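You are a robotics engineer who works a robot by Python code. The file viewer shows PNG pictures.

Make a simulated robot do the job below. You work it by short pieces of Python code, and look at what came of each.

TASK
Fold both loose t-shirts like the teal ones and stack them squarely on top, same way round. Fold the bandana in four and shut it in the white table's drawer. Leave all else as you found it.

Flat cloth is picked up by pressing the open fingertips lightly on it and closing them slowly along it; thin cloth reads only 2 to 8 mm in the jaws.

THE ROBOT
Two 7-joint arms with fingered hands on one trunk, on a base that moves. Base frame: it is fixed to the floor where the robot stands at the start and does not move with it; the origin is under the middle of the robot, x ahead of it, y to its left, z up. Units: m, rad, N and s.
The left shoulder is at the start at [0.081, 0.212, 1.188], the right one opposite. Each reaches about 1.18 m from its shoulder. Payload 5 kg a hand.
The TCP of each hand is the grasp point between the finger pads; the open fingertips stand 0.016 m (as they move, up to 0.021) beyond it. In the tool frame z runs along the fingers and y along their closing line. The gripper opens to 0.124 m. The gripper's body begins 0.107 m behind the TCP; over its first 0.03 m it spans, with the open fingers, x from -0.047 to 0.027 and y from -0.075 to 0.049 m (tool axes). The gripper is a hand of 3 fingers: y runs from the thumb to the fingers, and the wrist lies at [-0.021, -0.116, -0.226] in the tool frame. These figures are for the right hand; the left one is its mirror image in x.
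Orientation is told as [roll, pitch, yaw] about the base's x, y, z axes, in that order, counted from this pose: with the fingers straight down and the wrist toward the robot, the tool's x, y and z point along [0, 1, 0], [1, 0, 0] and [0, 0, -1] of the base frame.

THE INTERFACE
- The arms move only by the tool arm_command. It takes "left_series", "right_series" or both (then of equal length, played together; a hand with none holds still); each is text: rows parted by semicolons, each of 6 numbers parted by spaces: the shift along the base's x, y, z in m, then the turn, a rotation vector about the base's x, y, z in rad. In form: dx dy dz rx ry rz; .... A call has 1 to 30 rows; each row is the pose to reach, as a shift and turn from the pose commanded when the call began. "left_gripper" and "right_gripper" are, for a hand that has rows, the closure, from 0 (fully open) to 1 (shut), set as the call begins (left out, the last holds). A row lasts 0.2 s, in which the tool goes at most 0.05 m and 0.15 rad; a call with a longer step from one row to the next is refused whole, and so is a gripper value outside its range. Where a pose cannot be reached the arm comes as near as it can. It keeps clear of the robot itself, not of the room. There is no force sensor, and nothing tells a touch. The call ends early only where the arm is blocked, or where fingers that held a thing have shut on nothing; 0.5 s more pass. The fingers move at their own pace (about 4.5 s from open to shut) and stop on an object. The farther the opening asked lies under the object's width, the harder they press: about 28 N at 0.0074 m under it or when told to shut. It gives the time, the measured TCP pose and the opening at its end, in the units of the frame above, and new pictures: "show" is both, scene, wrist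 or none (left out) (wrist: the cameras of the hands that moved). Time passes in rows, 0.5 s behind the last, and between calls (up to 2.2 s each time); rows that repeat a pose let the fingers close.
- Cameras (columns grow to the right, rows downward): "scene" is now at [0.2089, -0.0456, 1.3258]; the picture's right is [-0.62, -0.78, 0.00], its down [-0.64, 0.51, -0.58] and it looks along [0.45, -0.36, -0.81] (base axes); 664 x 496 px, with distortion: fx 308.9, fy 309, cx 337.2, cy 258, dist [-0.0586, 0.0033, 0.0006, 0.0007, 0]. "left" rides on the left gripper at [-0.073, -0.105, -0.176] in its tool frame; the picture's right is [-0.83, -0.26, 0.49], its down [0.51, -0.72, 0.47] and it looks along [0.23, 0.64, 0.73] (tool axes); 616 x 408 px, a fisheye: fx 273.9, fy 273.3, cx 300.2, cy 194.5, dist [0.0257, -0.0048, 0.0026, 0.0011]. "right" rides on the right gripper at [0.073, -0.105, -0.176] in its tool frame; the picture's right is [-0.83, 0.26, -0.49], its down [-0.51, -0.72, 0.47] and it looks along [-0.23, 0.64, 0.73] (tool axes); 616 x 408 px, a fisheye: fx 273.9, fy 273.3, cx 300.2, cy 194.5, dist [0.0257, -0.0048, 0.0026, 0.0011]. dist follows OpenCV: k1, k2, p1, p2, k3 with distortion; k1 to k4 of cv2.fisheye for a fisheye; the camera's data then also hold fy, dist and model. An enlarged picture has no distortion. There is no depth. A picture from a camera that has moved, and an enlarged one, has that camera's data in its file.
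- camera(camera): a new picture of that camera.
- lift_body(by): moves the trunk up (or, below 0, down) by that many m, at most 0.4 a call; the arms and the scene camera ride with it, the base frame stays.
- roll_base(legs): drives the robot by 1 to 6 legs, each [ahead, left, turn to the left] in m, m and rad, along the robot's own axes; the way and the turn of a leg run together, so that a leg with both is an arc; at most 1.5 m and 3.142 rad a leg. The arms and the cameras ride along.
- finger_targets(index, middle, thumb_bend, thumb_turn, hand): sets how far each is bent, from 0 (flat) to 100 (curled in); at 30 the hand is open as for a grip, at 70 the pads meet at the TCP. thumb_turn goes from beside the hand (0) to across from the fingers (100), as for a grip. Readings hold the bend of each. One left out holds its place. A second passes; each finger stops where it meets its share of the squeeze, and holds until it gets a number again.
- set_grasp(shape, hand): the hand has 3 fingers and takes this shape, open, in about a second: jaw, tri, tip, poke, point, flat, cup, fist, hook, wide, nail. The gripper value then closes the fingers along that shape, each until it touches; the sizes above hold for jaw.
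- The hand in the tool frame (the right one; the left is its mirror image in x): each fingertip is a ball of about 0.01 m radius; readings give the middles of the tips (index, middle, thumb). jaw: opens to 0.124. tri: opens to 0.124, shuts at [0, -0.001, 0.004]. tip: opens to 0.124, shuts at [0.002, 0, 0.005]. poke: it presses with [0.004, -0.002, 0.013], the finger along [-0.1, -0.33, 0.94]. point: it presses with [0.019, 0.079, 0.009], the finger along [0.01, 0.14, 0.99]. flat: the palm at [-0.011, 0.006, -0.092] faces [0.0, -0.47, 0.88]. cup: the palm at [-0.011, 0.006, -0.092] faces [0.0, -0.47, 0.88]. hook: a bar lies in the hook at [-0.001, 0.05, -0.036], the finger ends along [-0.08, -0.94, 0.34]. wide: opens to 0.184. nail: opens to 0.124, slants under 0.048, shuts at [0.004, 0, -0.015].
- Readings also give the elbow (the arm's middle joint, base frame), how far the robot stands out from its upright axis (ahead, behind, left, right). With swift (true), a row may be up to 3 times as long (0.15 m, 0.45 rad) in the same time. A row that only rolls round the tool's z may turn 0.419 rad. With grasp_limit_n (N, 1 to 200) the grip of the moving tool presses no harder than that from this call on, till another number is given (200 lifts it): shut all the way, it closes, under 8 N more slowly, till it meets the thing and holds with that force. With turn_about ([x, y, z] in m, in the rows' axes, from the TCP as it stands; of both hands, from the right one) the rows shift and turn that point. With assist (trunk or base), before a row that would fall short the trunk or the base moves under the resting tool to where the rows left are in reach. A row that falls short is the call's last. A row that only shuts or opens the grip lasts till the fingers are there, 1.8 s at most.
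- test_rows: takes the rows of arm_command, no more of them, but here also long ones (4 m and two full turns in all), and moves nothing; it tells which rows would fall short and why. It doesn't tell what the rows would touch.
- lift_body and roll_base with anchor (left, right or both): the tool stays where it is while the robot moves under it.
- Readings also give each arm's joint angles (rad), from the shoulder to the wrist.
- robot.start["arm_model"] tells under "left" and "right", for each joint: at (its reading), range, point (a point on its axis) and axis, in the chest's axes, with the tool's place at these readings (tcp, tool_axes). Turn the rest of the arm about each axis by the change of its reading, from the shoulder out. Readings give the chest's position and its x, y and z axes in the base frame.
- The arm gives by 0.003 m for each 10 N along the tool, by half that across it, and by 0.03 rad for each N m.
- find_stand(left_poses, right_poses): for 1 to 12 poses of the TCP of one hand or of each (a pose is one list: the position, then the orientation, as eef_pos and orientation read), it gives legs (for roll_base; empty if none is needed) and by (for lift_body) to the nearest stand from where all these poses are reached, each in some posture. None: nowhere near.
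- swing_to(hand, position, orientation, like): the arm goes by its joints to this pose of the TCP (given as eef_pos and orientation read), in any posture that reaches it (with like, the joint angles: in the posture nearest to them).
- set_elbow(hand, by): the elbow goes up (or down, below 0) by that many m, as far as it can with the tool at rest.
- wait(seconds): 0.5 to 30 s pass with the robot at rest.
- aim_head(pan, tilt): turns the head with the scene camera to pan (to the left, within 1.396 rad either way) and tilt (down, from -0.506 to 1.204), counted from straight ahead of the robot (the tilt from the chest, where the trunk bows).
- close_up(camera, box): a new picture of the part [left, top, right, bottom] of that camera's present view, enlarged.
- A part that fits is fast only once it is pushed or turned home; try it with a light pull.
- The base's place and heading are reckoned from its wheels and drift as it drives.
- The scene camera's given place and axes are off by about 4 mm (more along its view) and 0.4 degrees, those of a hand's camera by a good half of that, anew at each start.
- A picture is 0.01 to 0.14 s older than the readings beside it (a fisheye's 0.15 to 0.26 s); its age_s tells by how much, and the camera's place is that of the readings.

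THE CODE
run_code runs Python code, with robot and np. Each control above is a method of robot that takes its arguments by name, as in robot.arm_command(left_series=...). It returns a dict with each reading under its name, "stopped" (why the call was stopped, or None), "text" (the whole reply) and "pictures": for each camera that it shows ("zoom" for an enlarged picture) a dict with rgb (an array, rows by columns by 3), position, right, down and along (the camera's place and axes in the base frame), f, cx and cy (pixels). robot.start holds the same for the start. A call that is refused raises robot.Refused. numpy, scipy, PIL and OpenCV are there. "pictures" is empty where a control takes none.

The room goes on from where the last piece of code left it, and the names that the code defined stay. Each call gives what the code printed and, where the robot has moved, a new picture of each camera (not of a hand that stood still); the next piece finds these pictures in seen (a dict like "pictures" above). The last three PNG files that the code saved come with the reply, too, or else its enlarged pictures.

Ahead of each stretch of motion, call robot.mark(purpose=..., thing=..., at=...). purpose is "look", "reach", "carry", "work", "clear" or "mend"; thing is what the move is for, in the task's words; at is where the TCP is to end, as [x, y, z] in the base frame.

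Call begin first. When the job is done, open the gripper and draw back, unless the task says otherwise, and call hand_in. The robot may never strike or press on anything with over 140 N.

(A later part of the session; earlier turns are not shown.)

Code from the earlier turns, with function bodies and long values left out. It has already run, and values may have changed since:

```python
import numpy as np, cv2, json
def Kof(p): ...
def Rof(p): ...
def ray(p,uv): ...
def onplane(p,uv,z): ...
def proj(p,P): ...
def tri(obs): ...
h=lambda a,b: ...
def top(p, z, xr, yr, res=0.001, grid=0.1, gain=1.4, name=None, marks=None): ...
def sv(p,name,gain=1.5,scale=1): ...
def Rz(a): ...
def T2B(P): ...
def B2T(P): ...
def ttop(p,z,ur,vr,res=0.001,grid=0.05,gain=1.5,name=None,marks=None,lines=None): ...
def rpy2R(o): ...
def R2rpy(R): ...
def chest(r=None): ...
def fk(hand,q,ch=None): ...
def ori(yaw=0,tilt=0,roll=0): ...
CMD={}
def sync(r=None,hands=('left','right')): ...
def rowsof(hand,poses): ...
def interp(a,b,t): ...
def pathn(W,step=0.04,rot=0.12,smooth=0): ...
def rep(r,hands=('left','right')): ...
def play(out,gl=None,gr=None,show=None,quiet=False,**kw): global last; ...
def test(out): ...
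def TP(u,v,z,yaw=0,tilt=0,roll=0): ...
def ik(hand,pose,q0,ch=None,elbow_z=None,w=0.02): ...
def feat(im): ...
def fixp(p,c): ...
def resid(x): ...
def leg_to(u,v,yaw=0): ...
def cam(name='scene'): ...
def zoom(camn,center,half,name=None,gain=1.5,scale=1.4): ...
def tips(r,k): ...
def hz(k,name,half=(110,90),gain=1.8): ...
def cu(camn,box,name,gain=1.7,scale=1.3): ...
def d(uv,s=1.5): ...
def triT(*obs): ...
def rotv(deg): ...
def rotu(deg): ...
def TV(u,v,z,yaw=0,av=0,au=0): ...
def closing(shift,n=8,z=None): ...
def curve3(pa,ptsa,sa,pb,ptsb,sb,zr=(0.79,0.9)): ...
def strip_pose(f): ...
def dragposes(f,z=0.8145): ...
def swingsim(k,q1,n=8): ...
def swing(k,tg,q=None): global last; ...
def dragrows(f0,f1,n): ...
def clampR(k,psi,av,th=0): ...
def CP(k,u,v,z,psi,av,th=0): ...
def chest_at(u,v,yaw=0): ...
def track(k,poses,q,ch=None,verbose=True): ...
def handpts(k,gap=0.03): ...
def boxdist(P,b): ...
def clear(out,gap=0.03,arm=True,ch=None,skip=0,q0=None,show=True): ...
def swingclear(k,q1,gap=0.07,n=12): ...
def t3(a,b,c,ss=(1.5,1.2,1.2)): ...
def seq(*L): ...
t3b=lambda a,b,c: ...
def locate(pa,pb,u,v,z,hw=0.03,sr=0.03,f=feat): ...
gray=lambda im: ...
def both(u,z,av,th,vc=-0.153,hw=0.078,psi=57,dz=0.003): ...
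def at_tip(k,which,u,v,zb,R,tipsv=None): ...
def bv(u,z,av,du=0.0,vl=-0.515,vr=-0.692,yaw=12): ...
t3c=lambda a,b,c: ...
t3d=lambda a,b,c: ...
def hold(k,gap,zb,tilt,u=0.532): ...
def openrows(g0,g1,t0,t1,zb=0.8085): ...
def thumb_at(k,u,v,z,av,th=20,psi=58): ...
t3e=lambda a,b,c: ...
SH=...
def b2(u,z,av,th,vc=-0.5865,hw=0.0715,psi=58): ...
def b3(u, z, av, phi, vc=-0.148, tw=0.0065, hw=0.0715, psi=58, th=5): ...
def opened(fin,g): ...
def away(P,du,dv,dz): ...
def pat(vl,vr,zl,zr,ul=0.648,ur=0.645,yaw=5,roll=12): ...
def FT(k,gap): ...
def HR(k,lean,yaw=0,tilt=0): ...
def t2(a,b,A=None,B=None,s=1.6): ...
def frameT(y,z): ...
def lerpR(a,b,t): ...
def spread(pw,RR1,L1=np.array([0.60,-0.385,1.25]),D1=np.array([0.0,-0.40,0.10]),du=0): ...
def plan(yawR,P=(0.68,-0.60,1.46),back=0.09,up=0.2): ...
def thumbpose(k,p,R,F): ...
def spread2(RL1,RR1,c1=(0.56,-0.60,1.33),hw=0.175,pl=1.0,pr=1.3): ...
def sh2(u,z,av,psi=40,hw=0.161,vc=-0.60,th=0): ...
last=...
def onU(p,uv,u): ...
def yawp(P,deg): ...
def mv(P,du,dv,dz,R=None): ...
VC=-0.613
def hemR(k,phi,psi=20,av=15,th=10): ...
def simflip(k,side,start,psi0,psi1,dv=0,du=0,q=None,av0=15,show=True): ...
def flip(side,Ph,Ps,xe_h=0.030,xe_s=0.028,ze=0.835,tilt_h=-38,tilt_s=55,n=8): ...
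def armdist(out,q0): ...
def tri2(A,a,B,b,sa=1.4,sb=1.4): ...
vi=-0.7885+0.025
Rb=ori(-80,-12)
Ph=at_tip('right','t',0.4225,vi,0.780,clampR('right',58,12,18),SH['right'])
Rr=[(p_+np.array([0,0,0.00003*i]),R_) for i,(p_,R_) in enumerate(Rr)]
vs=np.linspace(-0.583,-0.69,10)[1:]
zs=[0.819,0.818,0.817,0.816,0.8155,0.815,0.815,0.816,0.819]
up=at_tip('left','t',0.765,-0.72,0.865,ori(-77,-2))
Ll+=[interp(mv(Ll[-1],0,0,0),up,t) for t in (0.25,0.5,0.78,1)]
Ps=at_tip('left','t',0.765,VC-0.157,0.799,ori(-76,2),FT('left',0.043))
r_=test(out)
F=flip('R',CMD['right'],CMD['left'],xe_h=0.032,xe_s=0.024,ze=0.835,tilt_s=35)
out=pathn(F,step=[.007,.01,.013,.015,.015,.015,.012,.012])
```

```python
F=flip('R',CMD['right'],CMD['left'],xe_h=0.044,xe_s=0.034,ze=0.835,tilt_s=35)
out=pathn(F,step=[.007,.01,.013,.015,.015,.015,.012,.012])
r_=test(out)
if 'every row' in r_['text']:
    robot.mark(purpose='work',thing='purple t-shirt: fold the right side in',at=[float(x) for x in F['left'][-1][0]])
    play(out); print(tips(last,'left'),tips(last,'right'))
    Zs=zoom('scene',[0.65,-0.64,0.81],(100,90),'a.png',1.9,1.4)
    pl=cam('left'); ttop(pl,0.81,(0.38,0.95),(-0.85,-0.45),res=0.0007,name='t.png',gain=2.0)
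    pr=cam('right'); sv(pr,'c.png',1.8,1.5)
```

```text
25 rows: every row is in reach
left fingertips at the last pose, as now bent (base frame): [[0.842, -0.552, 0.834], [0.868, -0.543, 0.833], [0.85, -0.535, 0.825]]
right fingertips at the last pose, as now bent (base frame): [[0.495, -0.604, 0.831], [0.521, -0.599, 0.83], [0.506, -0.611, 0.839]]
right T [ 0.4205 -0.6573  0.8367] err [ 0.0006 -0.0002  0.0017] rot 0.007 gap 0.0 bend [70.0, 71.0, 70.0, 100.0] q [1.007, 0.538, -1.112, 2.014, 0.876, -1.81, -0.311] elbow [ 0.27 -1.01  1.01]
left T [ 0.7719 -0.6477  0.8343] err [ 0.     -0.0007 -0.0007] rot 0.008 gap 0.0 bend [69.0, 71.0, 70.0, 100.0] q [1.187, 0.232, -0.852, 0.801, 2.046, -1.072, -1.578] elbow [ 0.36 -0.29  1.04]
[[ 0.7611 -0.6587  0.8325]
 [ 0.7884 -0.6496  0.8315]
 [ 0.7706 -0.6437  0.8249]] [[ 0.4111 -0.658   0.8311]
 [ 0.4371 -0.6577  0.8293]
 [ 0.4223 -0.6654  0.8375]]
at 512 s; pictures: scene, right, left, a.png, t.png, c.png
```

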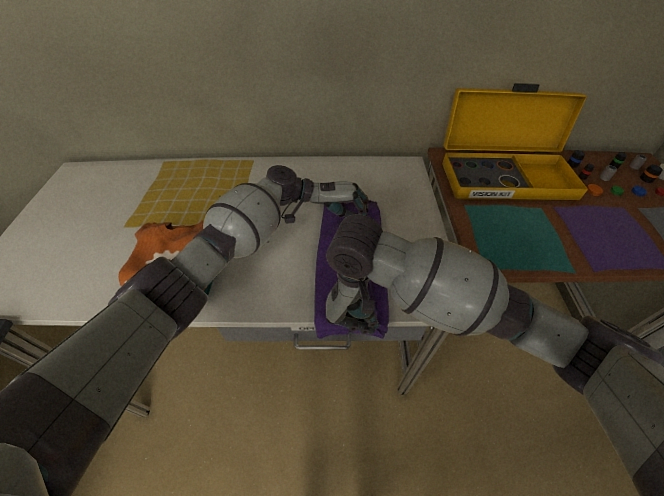

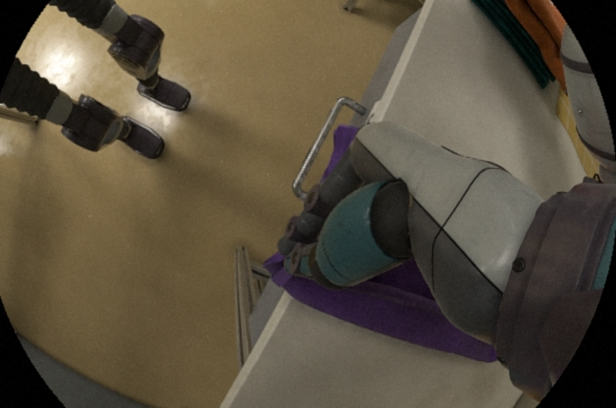

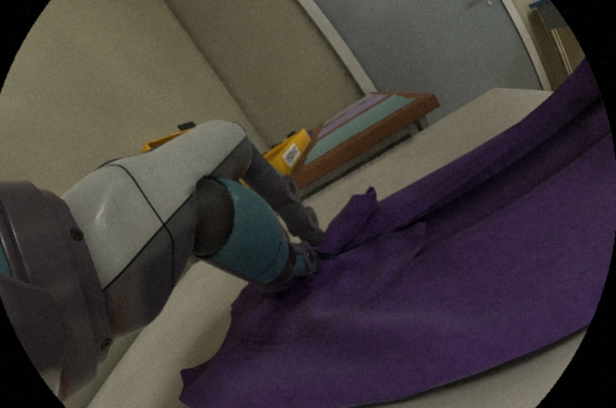

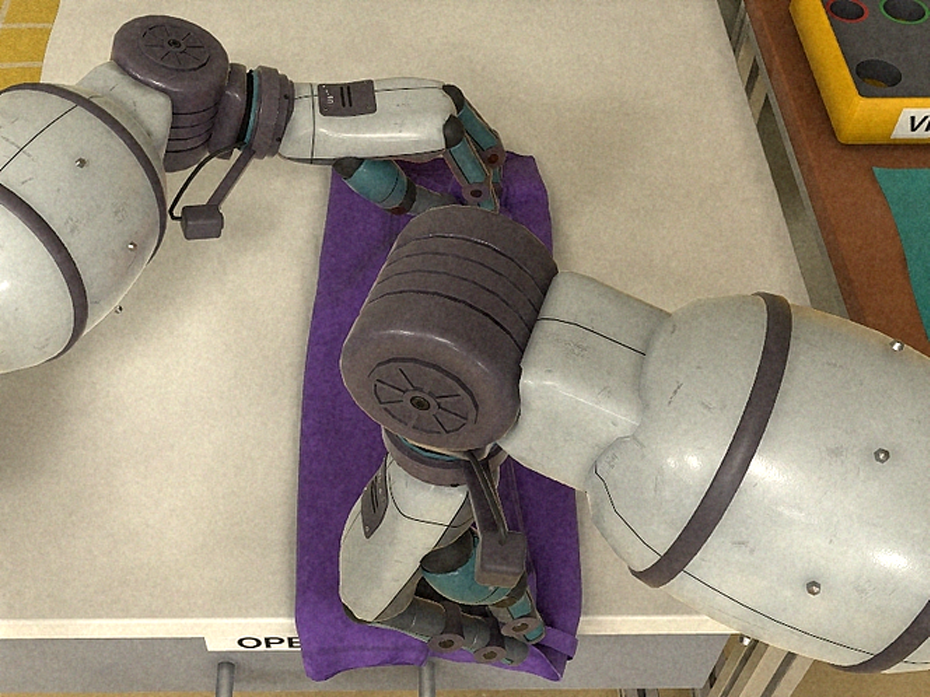

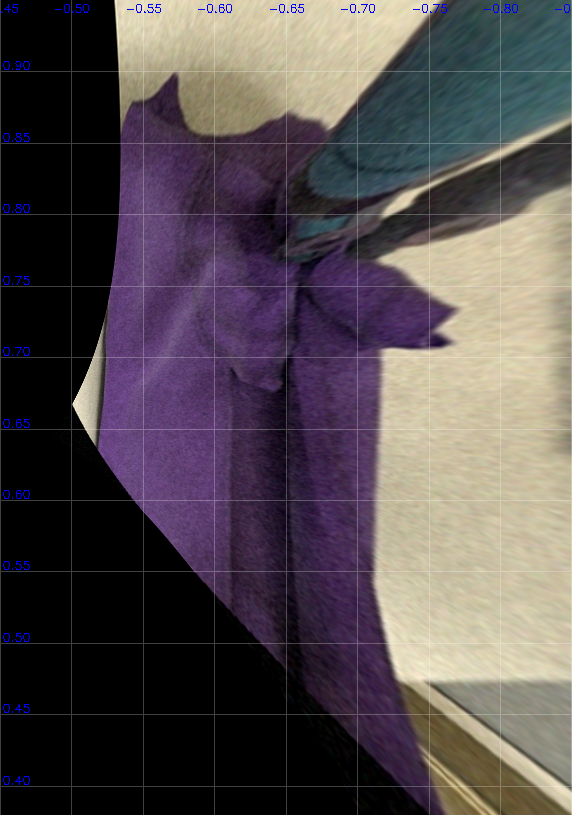

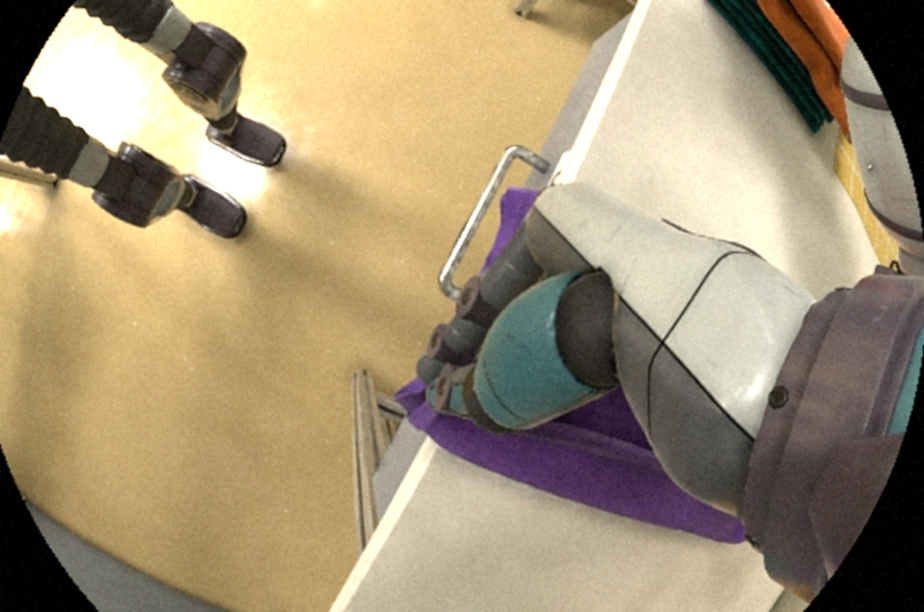

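```python
for uv in [(581,600),(577,500),(552,240),(548,195),(296,600),(302,400),(328,200)]:
    print(uv,B2T(onplane(Zs,d(uv,1.4),0.808)).round(3))
Zl=zoom('left',[0.66,-0.66,0.82],(170,120),'b.png',2.2,1.4)
Zr=zoom('right',[0.46,-0.68,0.82],(110,80),'c.png',2.2,1.4)
Zs2=zoom('scene',[0.44,-0.64,0.81],(50,40),'a.png',2.0,1.4)
```

```text
(581, 600) [[ 0.45  -0.706  0.808]]
(577, 500) [[ 0.523 -0.711  0.808]]
(552, 240) [[ 0.764 -0.714  0.808]]
(548, 195) [[ 0.816 -0.715  0.808]]
(296, 600) [[ 0.449 -0.527  0.808]]
(302, 400) [[ 0.605 -0.524  0.808]]
(328, 200) [[ 0.809 -0.535  0.808]]
at 512 s; pictures: b.png, c.png, a.png
```

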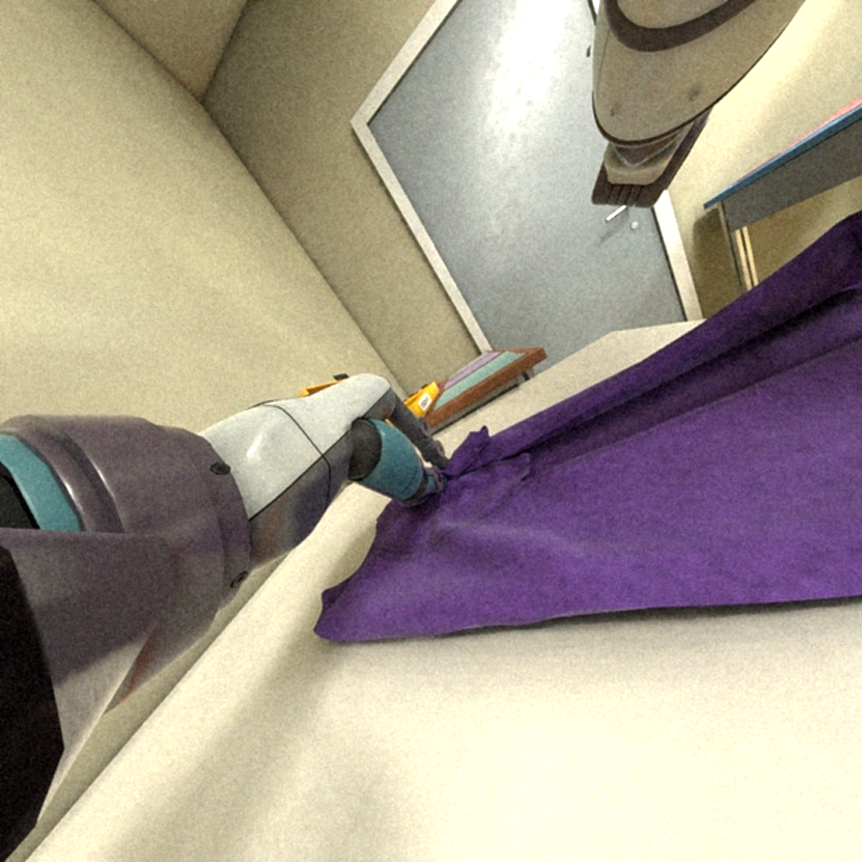

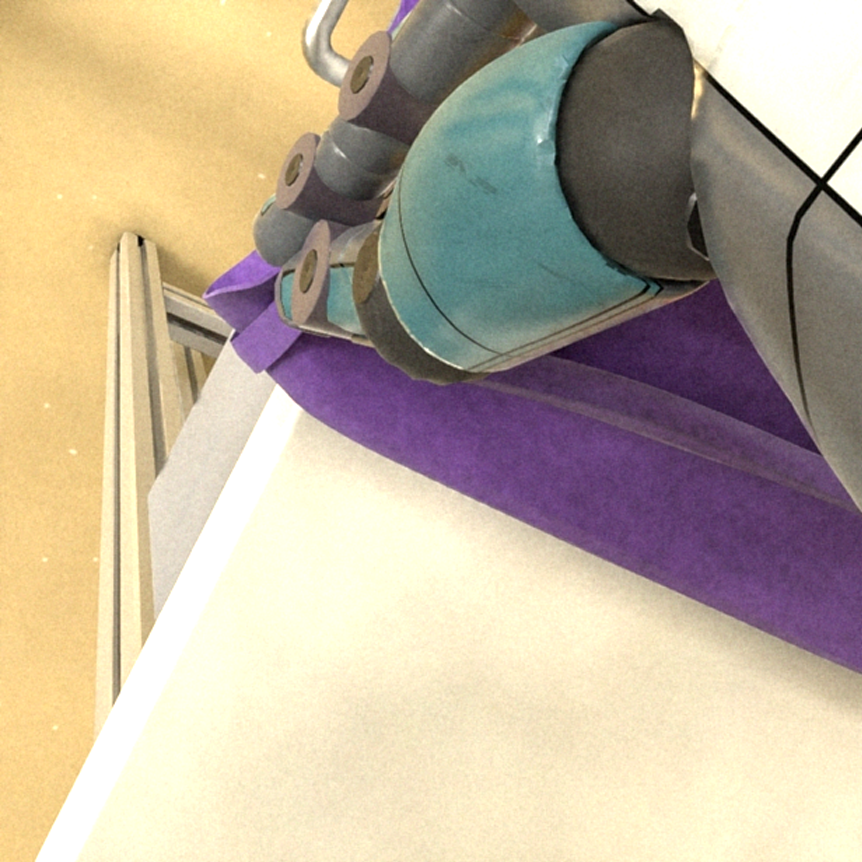

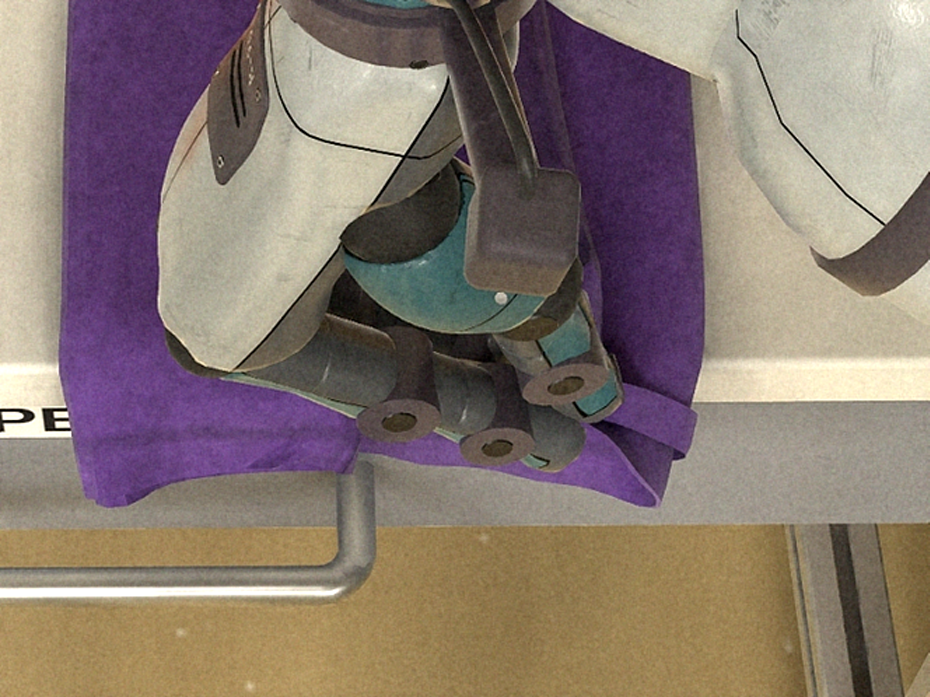

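```python
Hr=mv(CMD['right'],0.002,0.011,-0.008); Sl=mv(CMD['left'],0,0.018,-0.001,lerpR(CMD['left'][1],ori(-84,6),0.45))
out=pathn({'right':[Hr],'left':[Sl]},step=0.007,rot=0.08)
clear(out,gap=0.0)
robot.mark(purpose='work',thing='purple t-shirt: lay the right flap down',at=[float(x) for x in Sl[0]])
play(out,quiet=True)
# let go: hem hand opens a little and slides inward and up; sleeve hand opens with its fingers standing, and lifts
Wr=[mv(Hr,0,0.002,0.004),mv(Hr,0,0.006,0.008),mv(Hr,-0.004,0.022,0.018),mv(Hr,-0.012,0.036,0.04),mv(Hr,-0.024,0.038,0.08,ori(85,-20))]
Ru=ori(-84,6)
Wl=[mv(Sl,0,0.008,0.0,lerpR(Sl[1],Ru,0.35)),mv(Sl,0,0.018,0.001,lerpR(Sl[1],Ru,0.7)),mv(Sl,0,0.034,0.006,Ru),mv(Sl,0,0.048,0.024,Ru),mv(Sl,-0.012,0.04,0.06,ori(-82,0))]
out=pathn({'right':Wr,'left':Wl},step=[0.003,0.003,0.008,0.012,0.02],rot=0.1)
r_=test(out); clear(out,gap=0.035)
if 'every row' in r_['text']:
    robot.mark(purpose='clear',thing='purple t-shirt: let go of the right flap',at=[float(x) for x in Wl[-1][0]])
    play(out,gl=0.67,gr=0.79)
    Zs=zoom('scene',[0.65,-0.64,0.81],(100,90),'a.png',1.9,1.4)
    Zl=zoom('left',[0.70,-0.66,0.82],(140,110),'b.png',2.2,1.4)
    Zr=zoom('right',[0.46,-0.66,0.82],(130,100),'c.png',2.2,1.4)
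```

```text
right clear {'table': (0.007, 2, 1), 'drawer': (0.032, 2, 1)} ik worst 0.0 q end [ 1.01  0.51 -1.13  1.99  0.86 -1.8  -0.31]
left clear {'table': (0.016, 0, 2), 'drawer': (0.038, 0, 2)} ik worst 0.0 q end [ 1.26  0.29 -0.99  0.9   1.89 -1.03 -1.35]
17 rows: every row is in reach
left fingertips at the last pose, as now bent (base frame): [[0.821, -0.494, 0.888], [0.847, -0.482, 0.889], [0.827, -0.476, 0.889]]
right fingertips at the last pose, as now bent (base frame): [[0.465, -0.556, 0.903], [0.492, -0.552, 0.902], [0.478, -0.564, 0.907]]
right clear {'table': (-0.002, 0, 1), 'drawer': (0.024, 0, 1)} ik worst 0.0 q end [ 0.94  0.55 -0.93  2.18  1.   -1.7  -0.24]
left clear {'table': (0.011, 0, 2), 'drawer': (0.033, 0, 2)} ik worst 0.0 q end [ 1.45  0.38 -1.24  1.12  1.63 -1.09 -0.89]
right T [ 0.3975 -0.6089  0.908 ] err [-0.0002 -0.001   0.001 ] rot 0.008 gap 0.0264 bend [62.0, 61.0, 61.0, 100.0] q [1.11, 0.639, -1.119, 2.176, 1.086, -1.546, -0.148] elbow [ 0.28 -1.05  1.06]
left T [ 0.7591 -0.5902  0.8945] err [-0.0007 -0.0013  0.0005] rot 0.008 gap 0.0416 bend [57.0, 57.0, 56.0, 100.0] q [1.454, 0.387, -1.246, 1.124, 1.639, -1.084, -0.894] elbow [ 0.4  -0.22  1.15]
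at 518 s; pictures: scene, right, left, a.png, b.png, c.png
```

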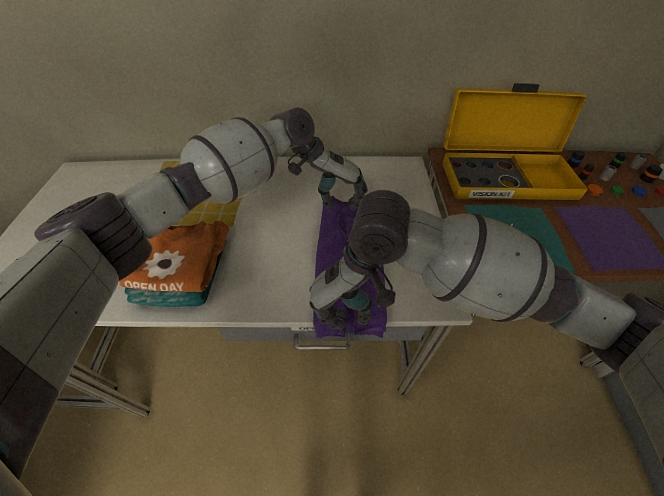

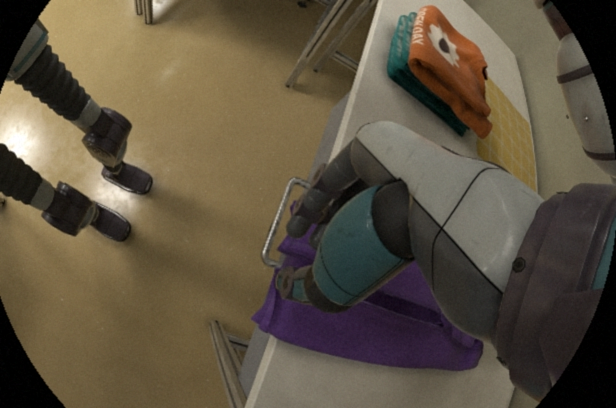

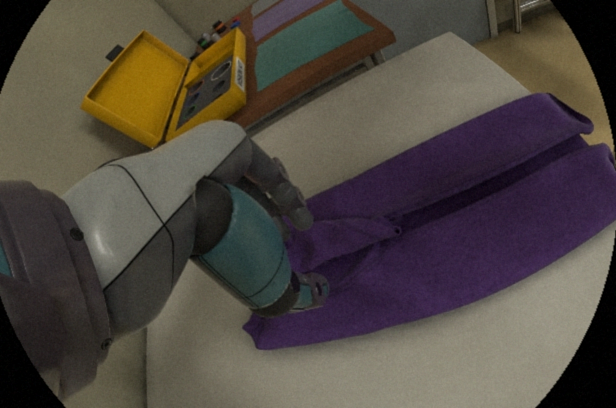

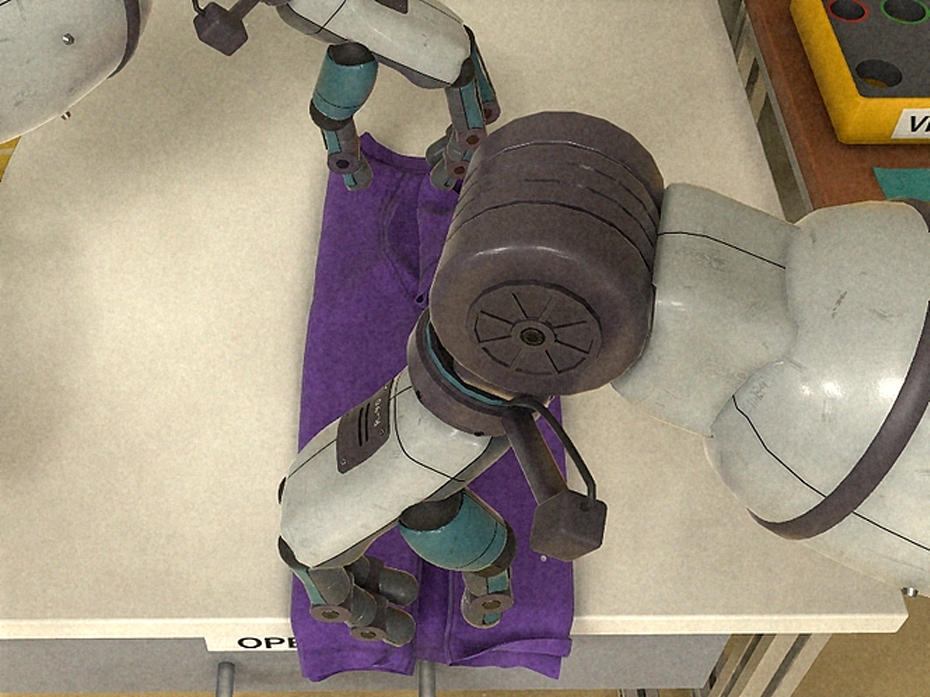

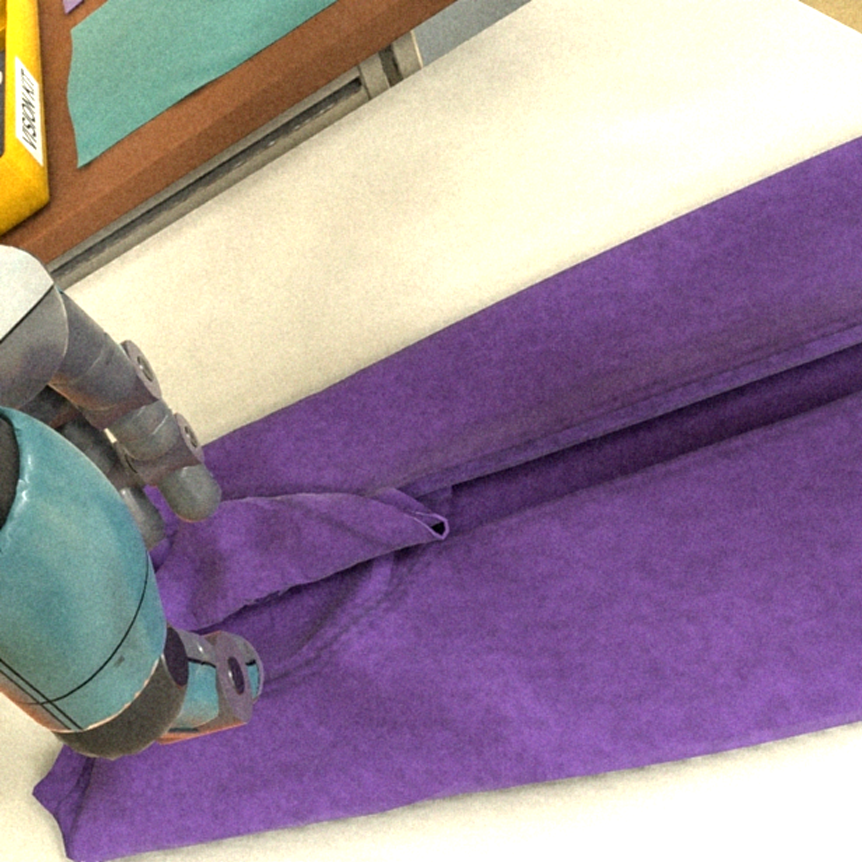

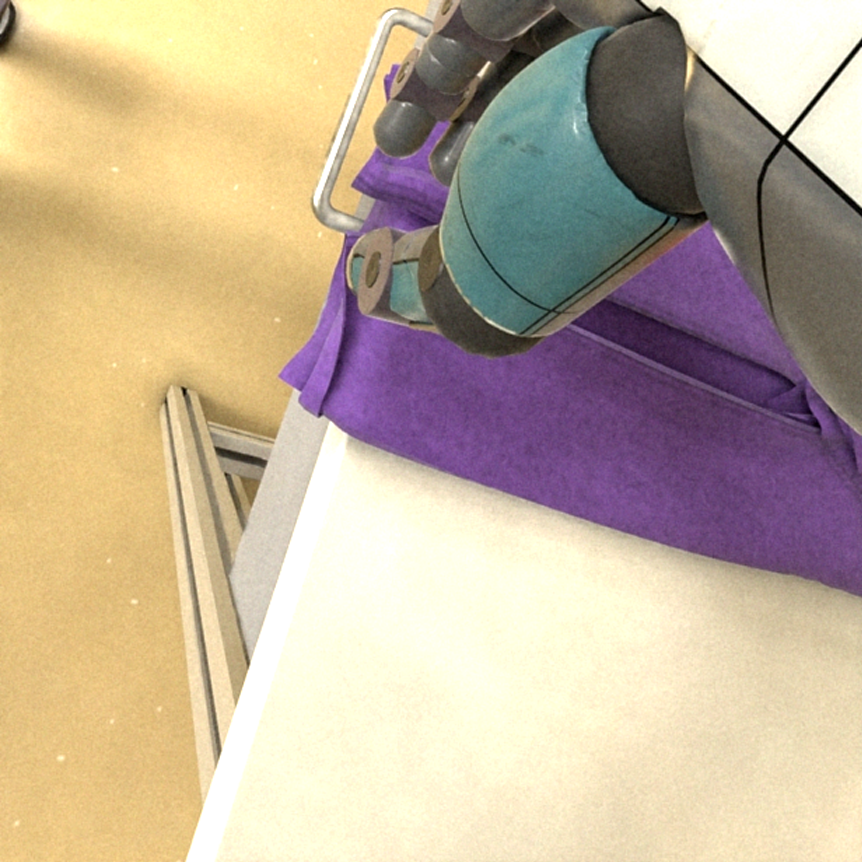

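```python
EL,ER=-0.524,-0.702
preL=thumb_at('left',0.424,EL+0.04,0.745,36); preR=thumb_at('right',0.424,ER-0.04,0.745,36)
Wr=[(T2B([0.385,-0.66,0.915]),lerpR(CMD['right'][1],preR[1],0.25)),(T2B([0.37,-0.73,0.885]),lerpR(CMD['right'][1],preR[1],0.65)),mv(preR,-0.035,-0.012,0.03),mv(preR,-0.006,0,0)]
Wl=[(T2B([0.60,-0.50,0.925]),lerpR(CMD['left'][1],preL[1],0.25)),(T2B([0.41,-0.46,0.895]),lerpR(CMD['left'][1],preL[1],0.7)),mv(preL,-0.035,0.015,0.035),mv(preL,-0.006,0,0)]
out=pathn({'left':Wl,'right':Wr},step=0.04,rot=0.11,smooth=2)
r_=test(out); q=clear(out,gap=0.056); armdist(out,{k:np.array(last[k+'_joint angles']) for k in out})
```

```text
21 rows: every row is in reach
left fingertips at the last pose, as now bent (base frame): [[0.448, -0.461, 0.801], [0.462, -0.446, 0.813], [0.474, -0.433, 0.751]]
right fingertips at the last pose, as now bent (base frame): [[0.482, -0.667, 0.797], [0.5, -0.677, 0.81], [0.508, -0.681, 0.761]]
left clear {'table': (0.03, 20, 2), 'drawer': (0.028, 20, 2), 'handle': (0.025, 20, 7)} ik worst 0.0 q end [ 0.12  0.38 -0.24  1.45  2.62 -1.41 -2.78]
right clear {'table': (0.029, 20, 2), 'drawer': (0.028, 20, 2)} ik worst 0.0001 q end [ 0.11  0.41 -0.16  1.42  2.63 -1.49 -2.73]
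arm distance (0.173, 5)
at 518 s; pictures: scene
```

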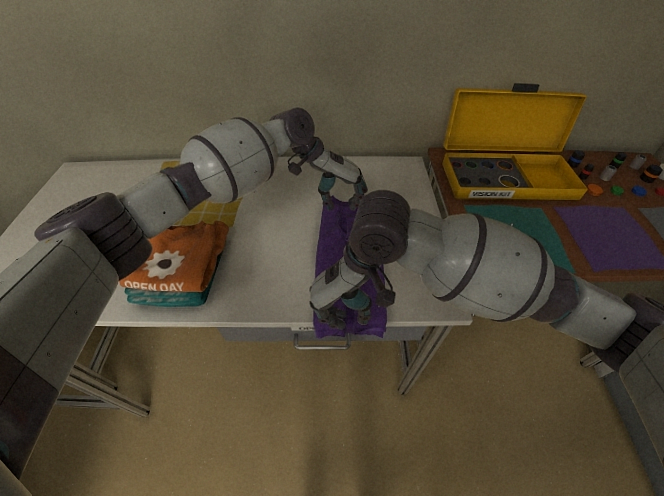

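```python
robot.mark(purpose='reach',thing='purple t-shirt: both hem corners',at=[float(x) for x in preR[0]])
play(out,gl=0.55,gr=0.55)
Zs=zoom('scene',[0.62,-0.62,0.81],(100,95),None)
ttop(Zs,0.808,(0.38,0.95),(-0.80,-0.42),res=0.0006,name='t.png',gain=2.1)
Zl=zoom('left',[0.43,-0.55,0.79],(90,70),'b.png',2.2,1.4)
Zr=zoom('right',[0.43,-0.68,0.79],(90,70),'c.png',2.2,1.4)
```

```text
left T [ 0.3997 -0.4922  0.7792] err [0.0002 0.     0.0003] rot 0.004 gap 0.054 bend [52.0, 52.0, 55.0, 100.0] q [0.101, 0.223, -0.047, 1.457, 2.417, -1.503, -2.642] elbow [-0.08 -0.27  0.86]
right T [ 0.399  -0.7334  0.7816] err [-0.0001 -0.0006  0.0011] rot 0.003 gap 0.054 bend [52.0, 52.0, 53.0, 100.0] q [0.103, 0.241, 0.059, 1.426, 2.423, -1.595, -2.58] elbow [-0.08 -0.91  0.86]
at 523 s; pictures: scene, right, left, t.png, b.png, c.png
```

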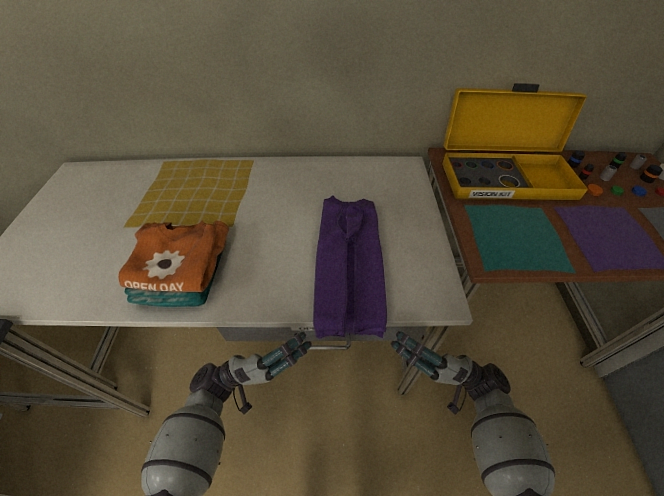

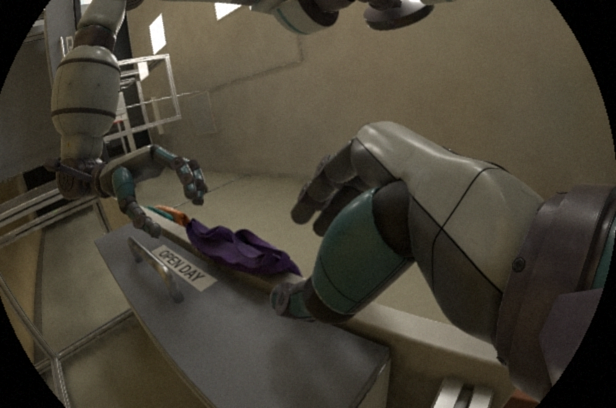

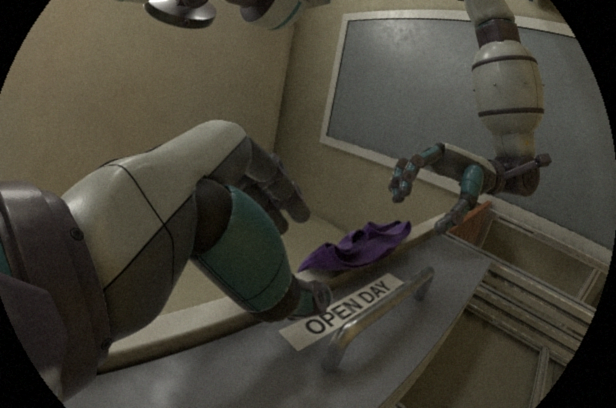

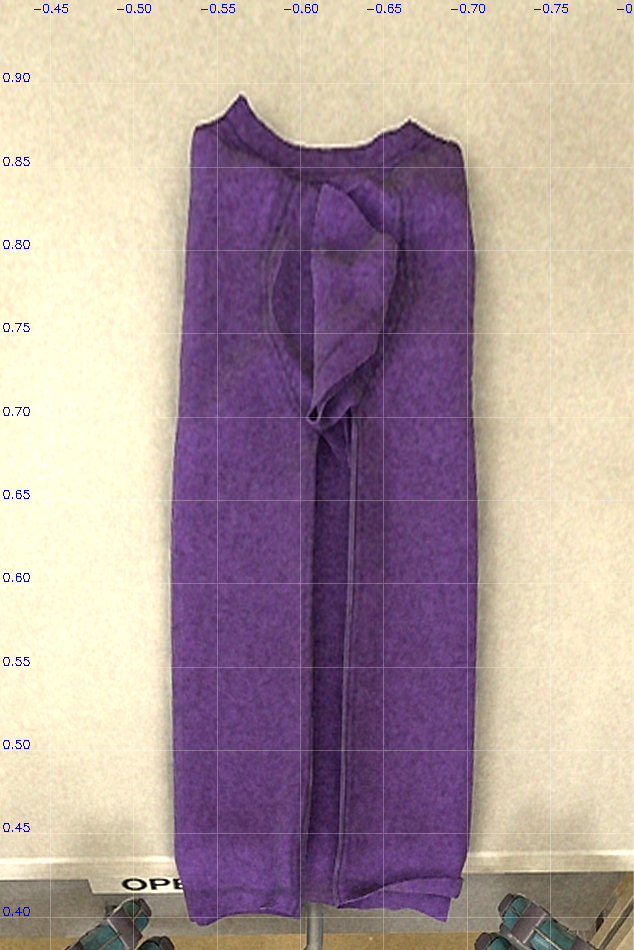

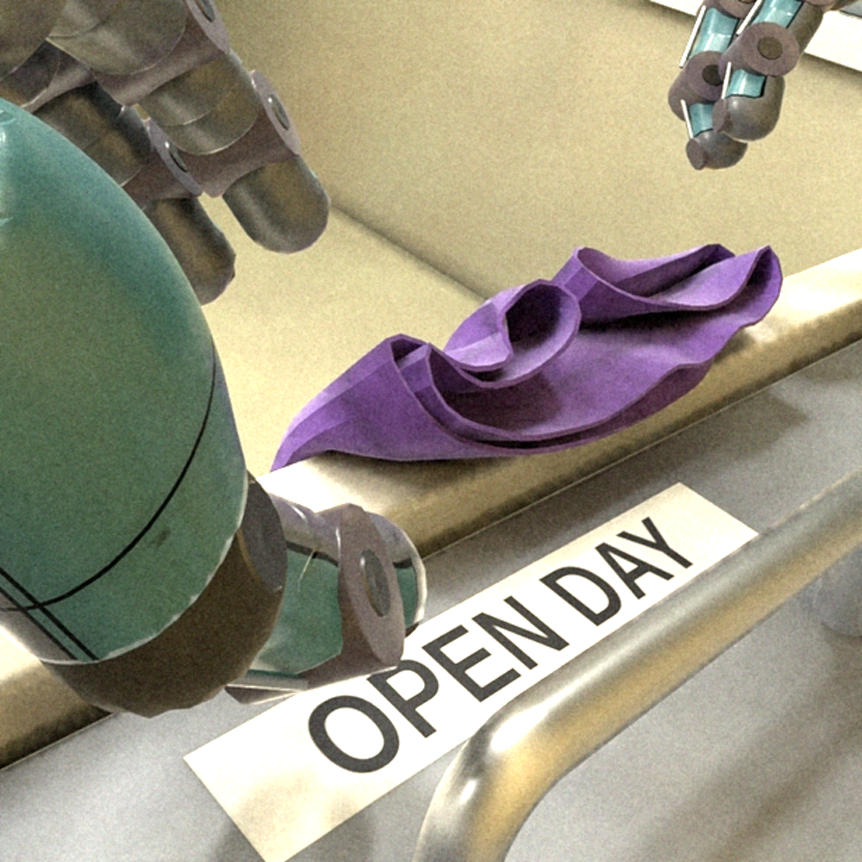

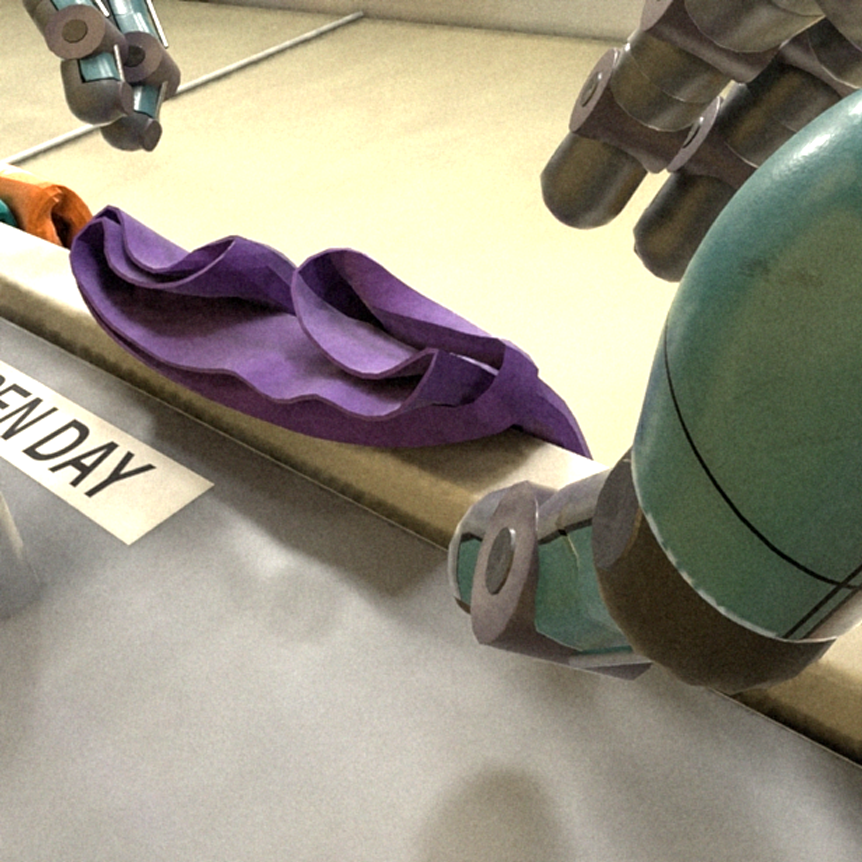

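```python
print('L corner top',tri2(Zl,(392,338),Zr,(108,207)))
print('L inner corner',tri2(Zl,(428,345),Zr,(103,222)))
print('L flap edge',tri2(Zl,(560,282),Zr,(235,238)))
print('R flap edge',tri2(Zl,(580,248),Zr,(330,250)))
print('R inner corner',tri2(Zl,(768,247),Zr,(430,351)))
print('R outer',tri2(Zl,(720,245),Zr,(505,342)))
print('mid notch',tri2(Zl,(680,365),Zr,(315,395)))
Zs=zoom('scene',[0.43,-0.612,0.80],(55,35),'a.png',2.1,1.4)
for uv in [(330,462),(274,470)]: print(B2T(onplane(Zl,d(uv,1.4),0.80)).round(3))
for uv in [(520,428),(590,457)]: print(B2T(onplane(Zr,d(uv,1.4),0.80)).round(3))
```

```text
L corner top (array([ 0.4073, -0.5341,  0.7874]), array([0.0013, 0.0013]))
L inner corner (array([ 0.4082, -0.5405,  0.7822]), array([0.0009, 0.0009]))
L flap edge (array([ 0.4078, -0.598 ,  0.7902]), array([0.0021, 0.0021]))
R flap edge (array([ 0.4105, -0.6247,  0.8019]), array([0.0006, 0.0006]))
R inner corner (array([ 0.4106, -0.688 ,  0.779 ]), array([0.0009, 0.0009]))
R outer (array([ 0.4179, -0.6925,  0.7955]), array([0.0017, 0.0017]))
mid notch (array([ 0.4347, -0.6423,  0.7744]), array([0.0025, 0.0025]))
[[ 0.451 -0.539  0.8  ]]
[[ 0.447 -0.52   0.8  ]]
[[ 0.444 -0.687  0.8  ]]
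[[ 0.445 -0.708  0.8  ]]
at 523 s; pictures: a.png
```

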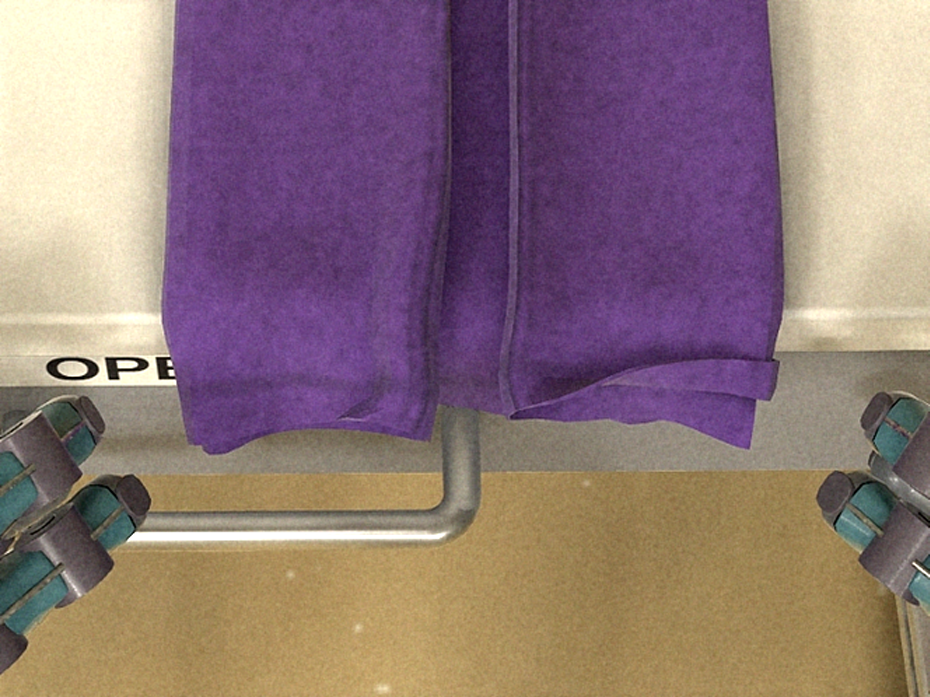

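```python
vl,vr=-0.549,-0.677
def sc(k,v,s): return [thumb_at(k,0.431,v+s*0.03,0.748,38),thumb_at(k,0.436,v,0.752,38),thumb_at(k,0.435,v,0.762,35),thumb_at(k,0.428,v,0.772,28),thumb_at(k,0.4245,v,0.783,18)]
out=pathn({'left':sc('left',vl,1),'right':sc('right',vr,-1)},step=[0.018,0.014,0.008,0.009,0.009],rot=0.09)
r_=test(out); clear(out,gap=0.055); armdist(out,{k:np.array(last[k+'_joint angles']) for k in out})
if 'every row' in r_['text']:
    play(out)
    print(tips(last,'left'),tips(last,'right'))
    Zs=zoom('scene',[0.43,-0.612,0.80],(55,35),'a.png',2.1,1.4)
    Zl=zoom('left',[0.43,-0.56,0.79],(90,70),'b.png',2.2,1.4)
    Zr=zoom('right',[0.43,-0.67,0.79],(90,70),'c.png',2.2,1.4)
```

```text
12 rows: every row is in reach
left fingertips at the last pose, as now bent (base frame): [[0.482, -0.524, 0.853], [0.499, -0.508, 0.86], [0.492, -0.494, 0.784]]
right fingertips at the last pose, as now bent (base frame): [[0.493, -0.595, 0.856], [0.514, -0.604, 0.863], [0.512, -0.619, 0.786]]
left clear {'table': (0.004, 8, 2), 'drawer': (0.01, 5, 2), 'handle': (0.013, 4, 8)} ik worst 0.0 q end [ 0.04  0.21 -0.12  1.69  2.34 -1.13 -2.31]
right clear {'table': (0.003, 8, 2), 'drawer': (0.01, 5, 2)} ik worst 0.0 q end [ 0.03  0.22 -0.01  1.68  2.35 -1.23 -2.25]
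arm distance (0.059, 11)
left T [ 0.4173 -0.5574  0.8206] err [-0.0001 -0.0002 -0.0003] rot 0.011 gap 0.054 bend [52.0, 52.0, 55.0, 100.0] q [0.045, 0.208, -0.124, 1.688, 2.342, -1.136, -2.325] elbow [-0.11 -0.28  0.87]
right T [ 0.4172 -0.6684  0.8236] err [-0.0004 -0.0006  0.0011] rot 0.006 gap 0.054 bend [52.0, 52.0, 53.0, 100.0] q [0.035, 0.22, -0.005, 1.677, 2.339, -1.23, -2.243] elbow [-0.11 -0.9   0.87]
[[ 0.4092 -0.5761  0.852 ]
 [ 0.4282 -0.5643  0.8599]
 [ 0.4238 -0.5477  0.7843]] [[ 0.4093 -0.649   0.8555]
 [ 0.4281 -0.6619  0.863 ]
 [ 0.4243 -0.6761  0.7853]]
at 526 s; pictures: scene, right, left, a.png, b.png, c.png
```

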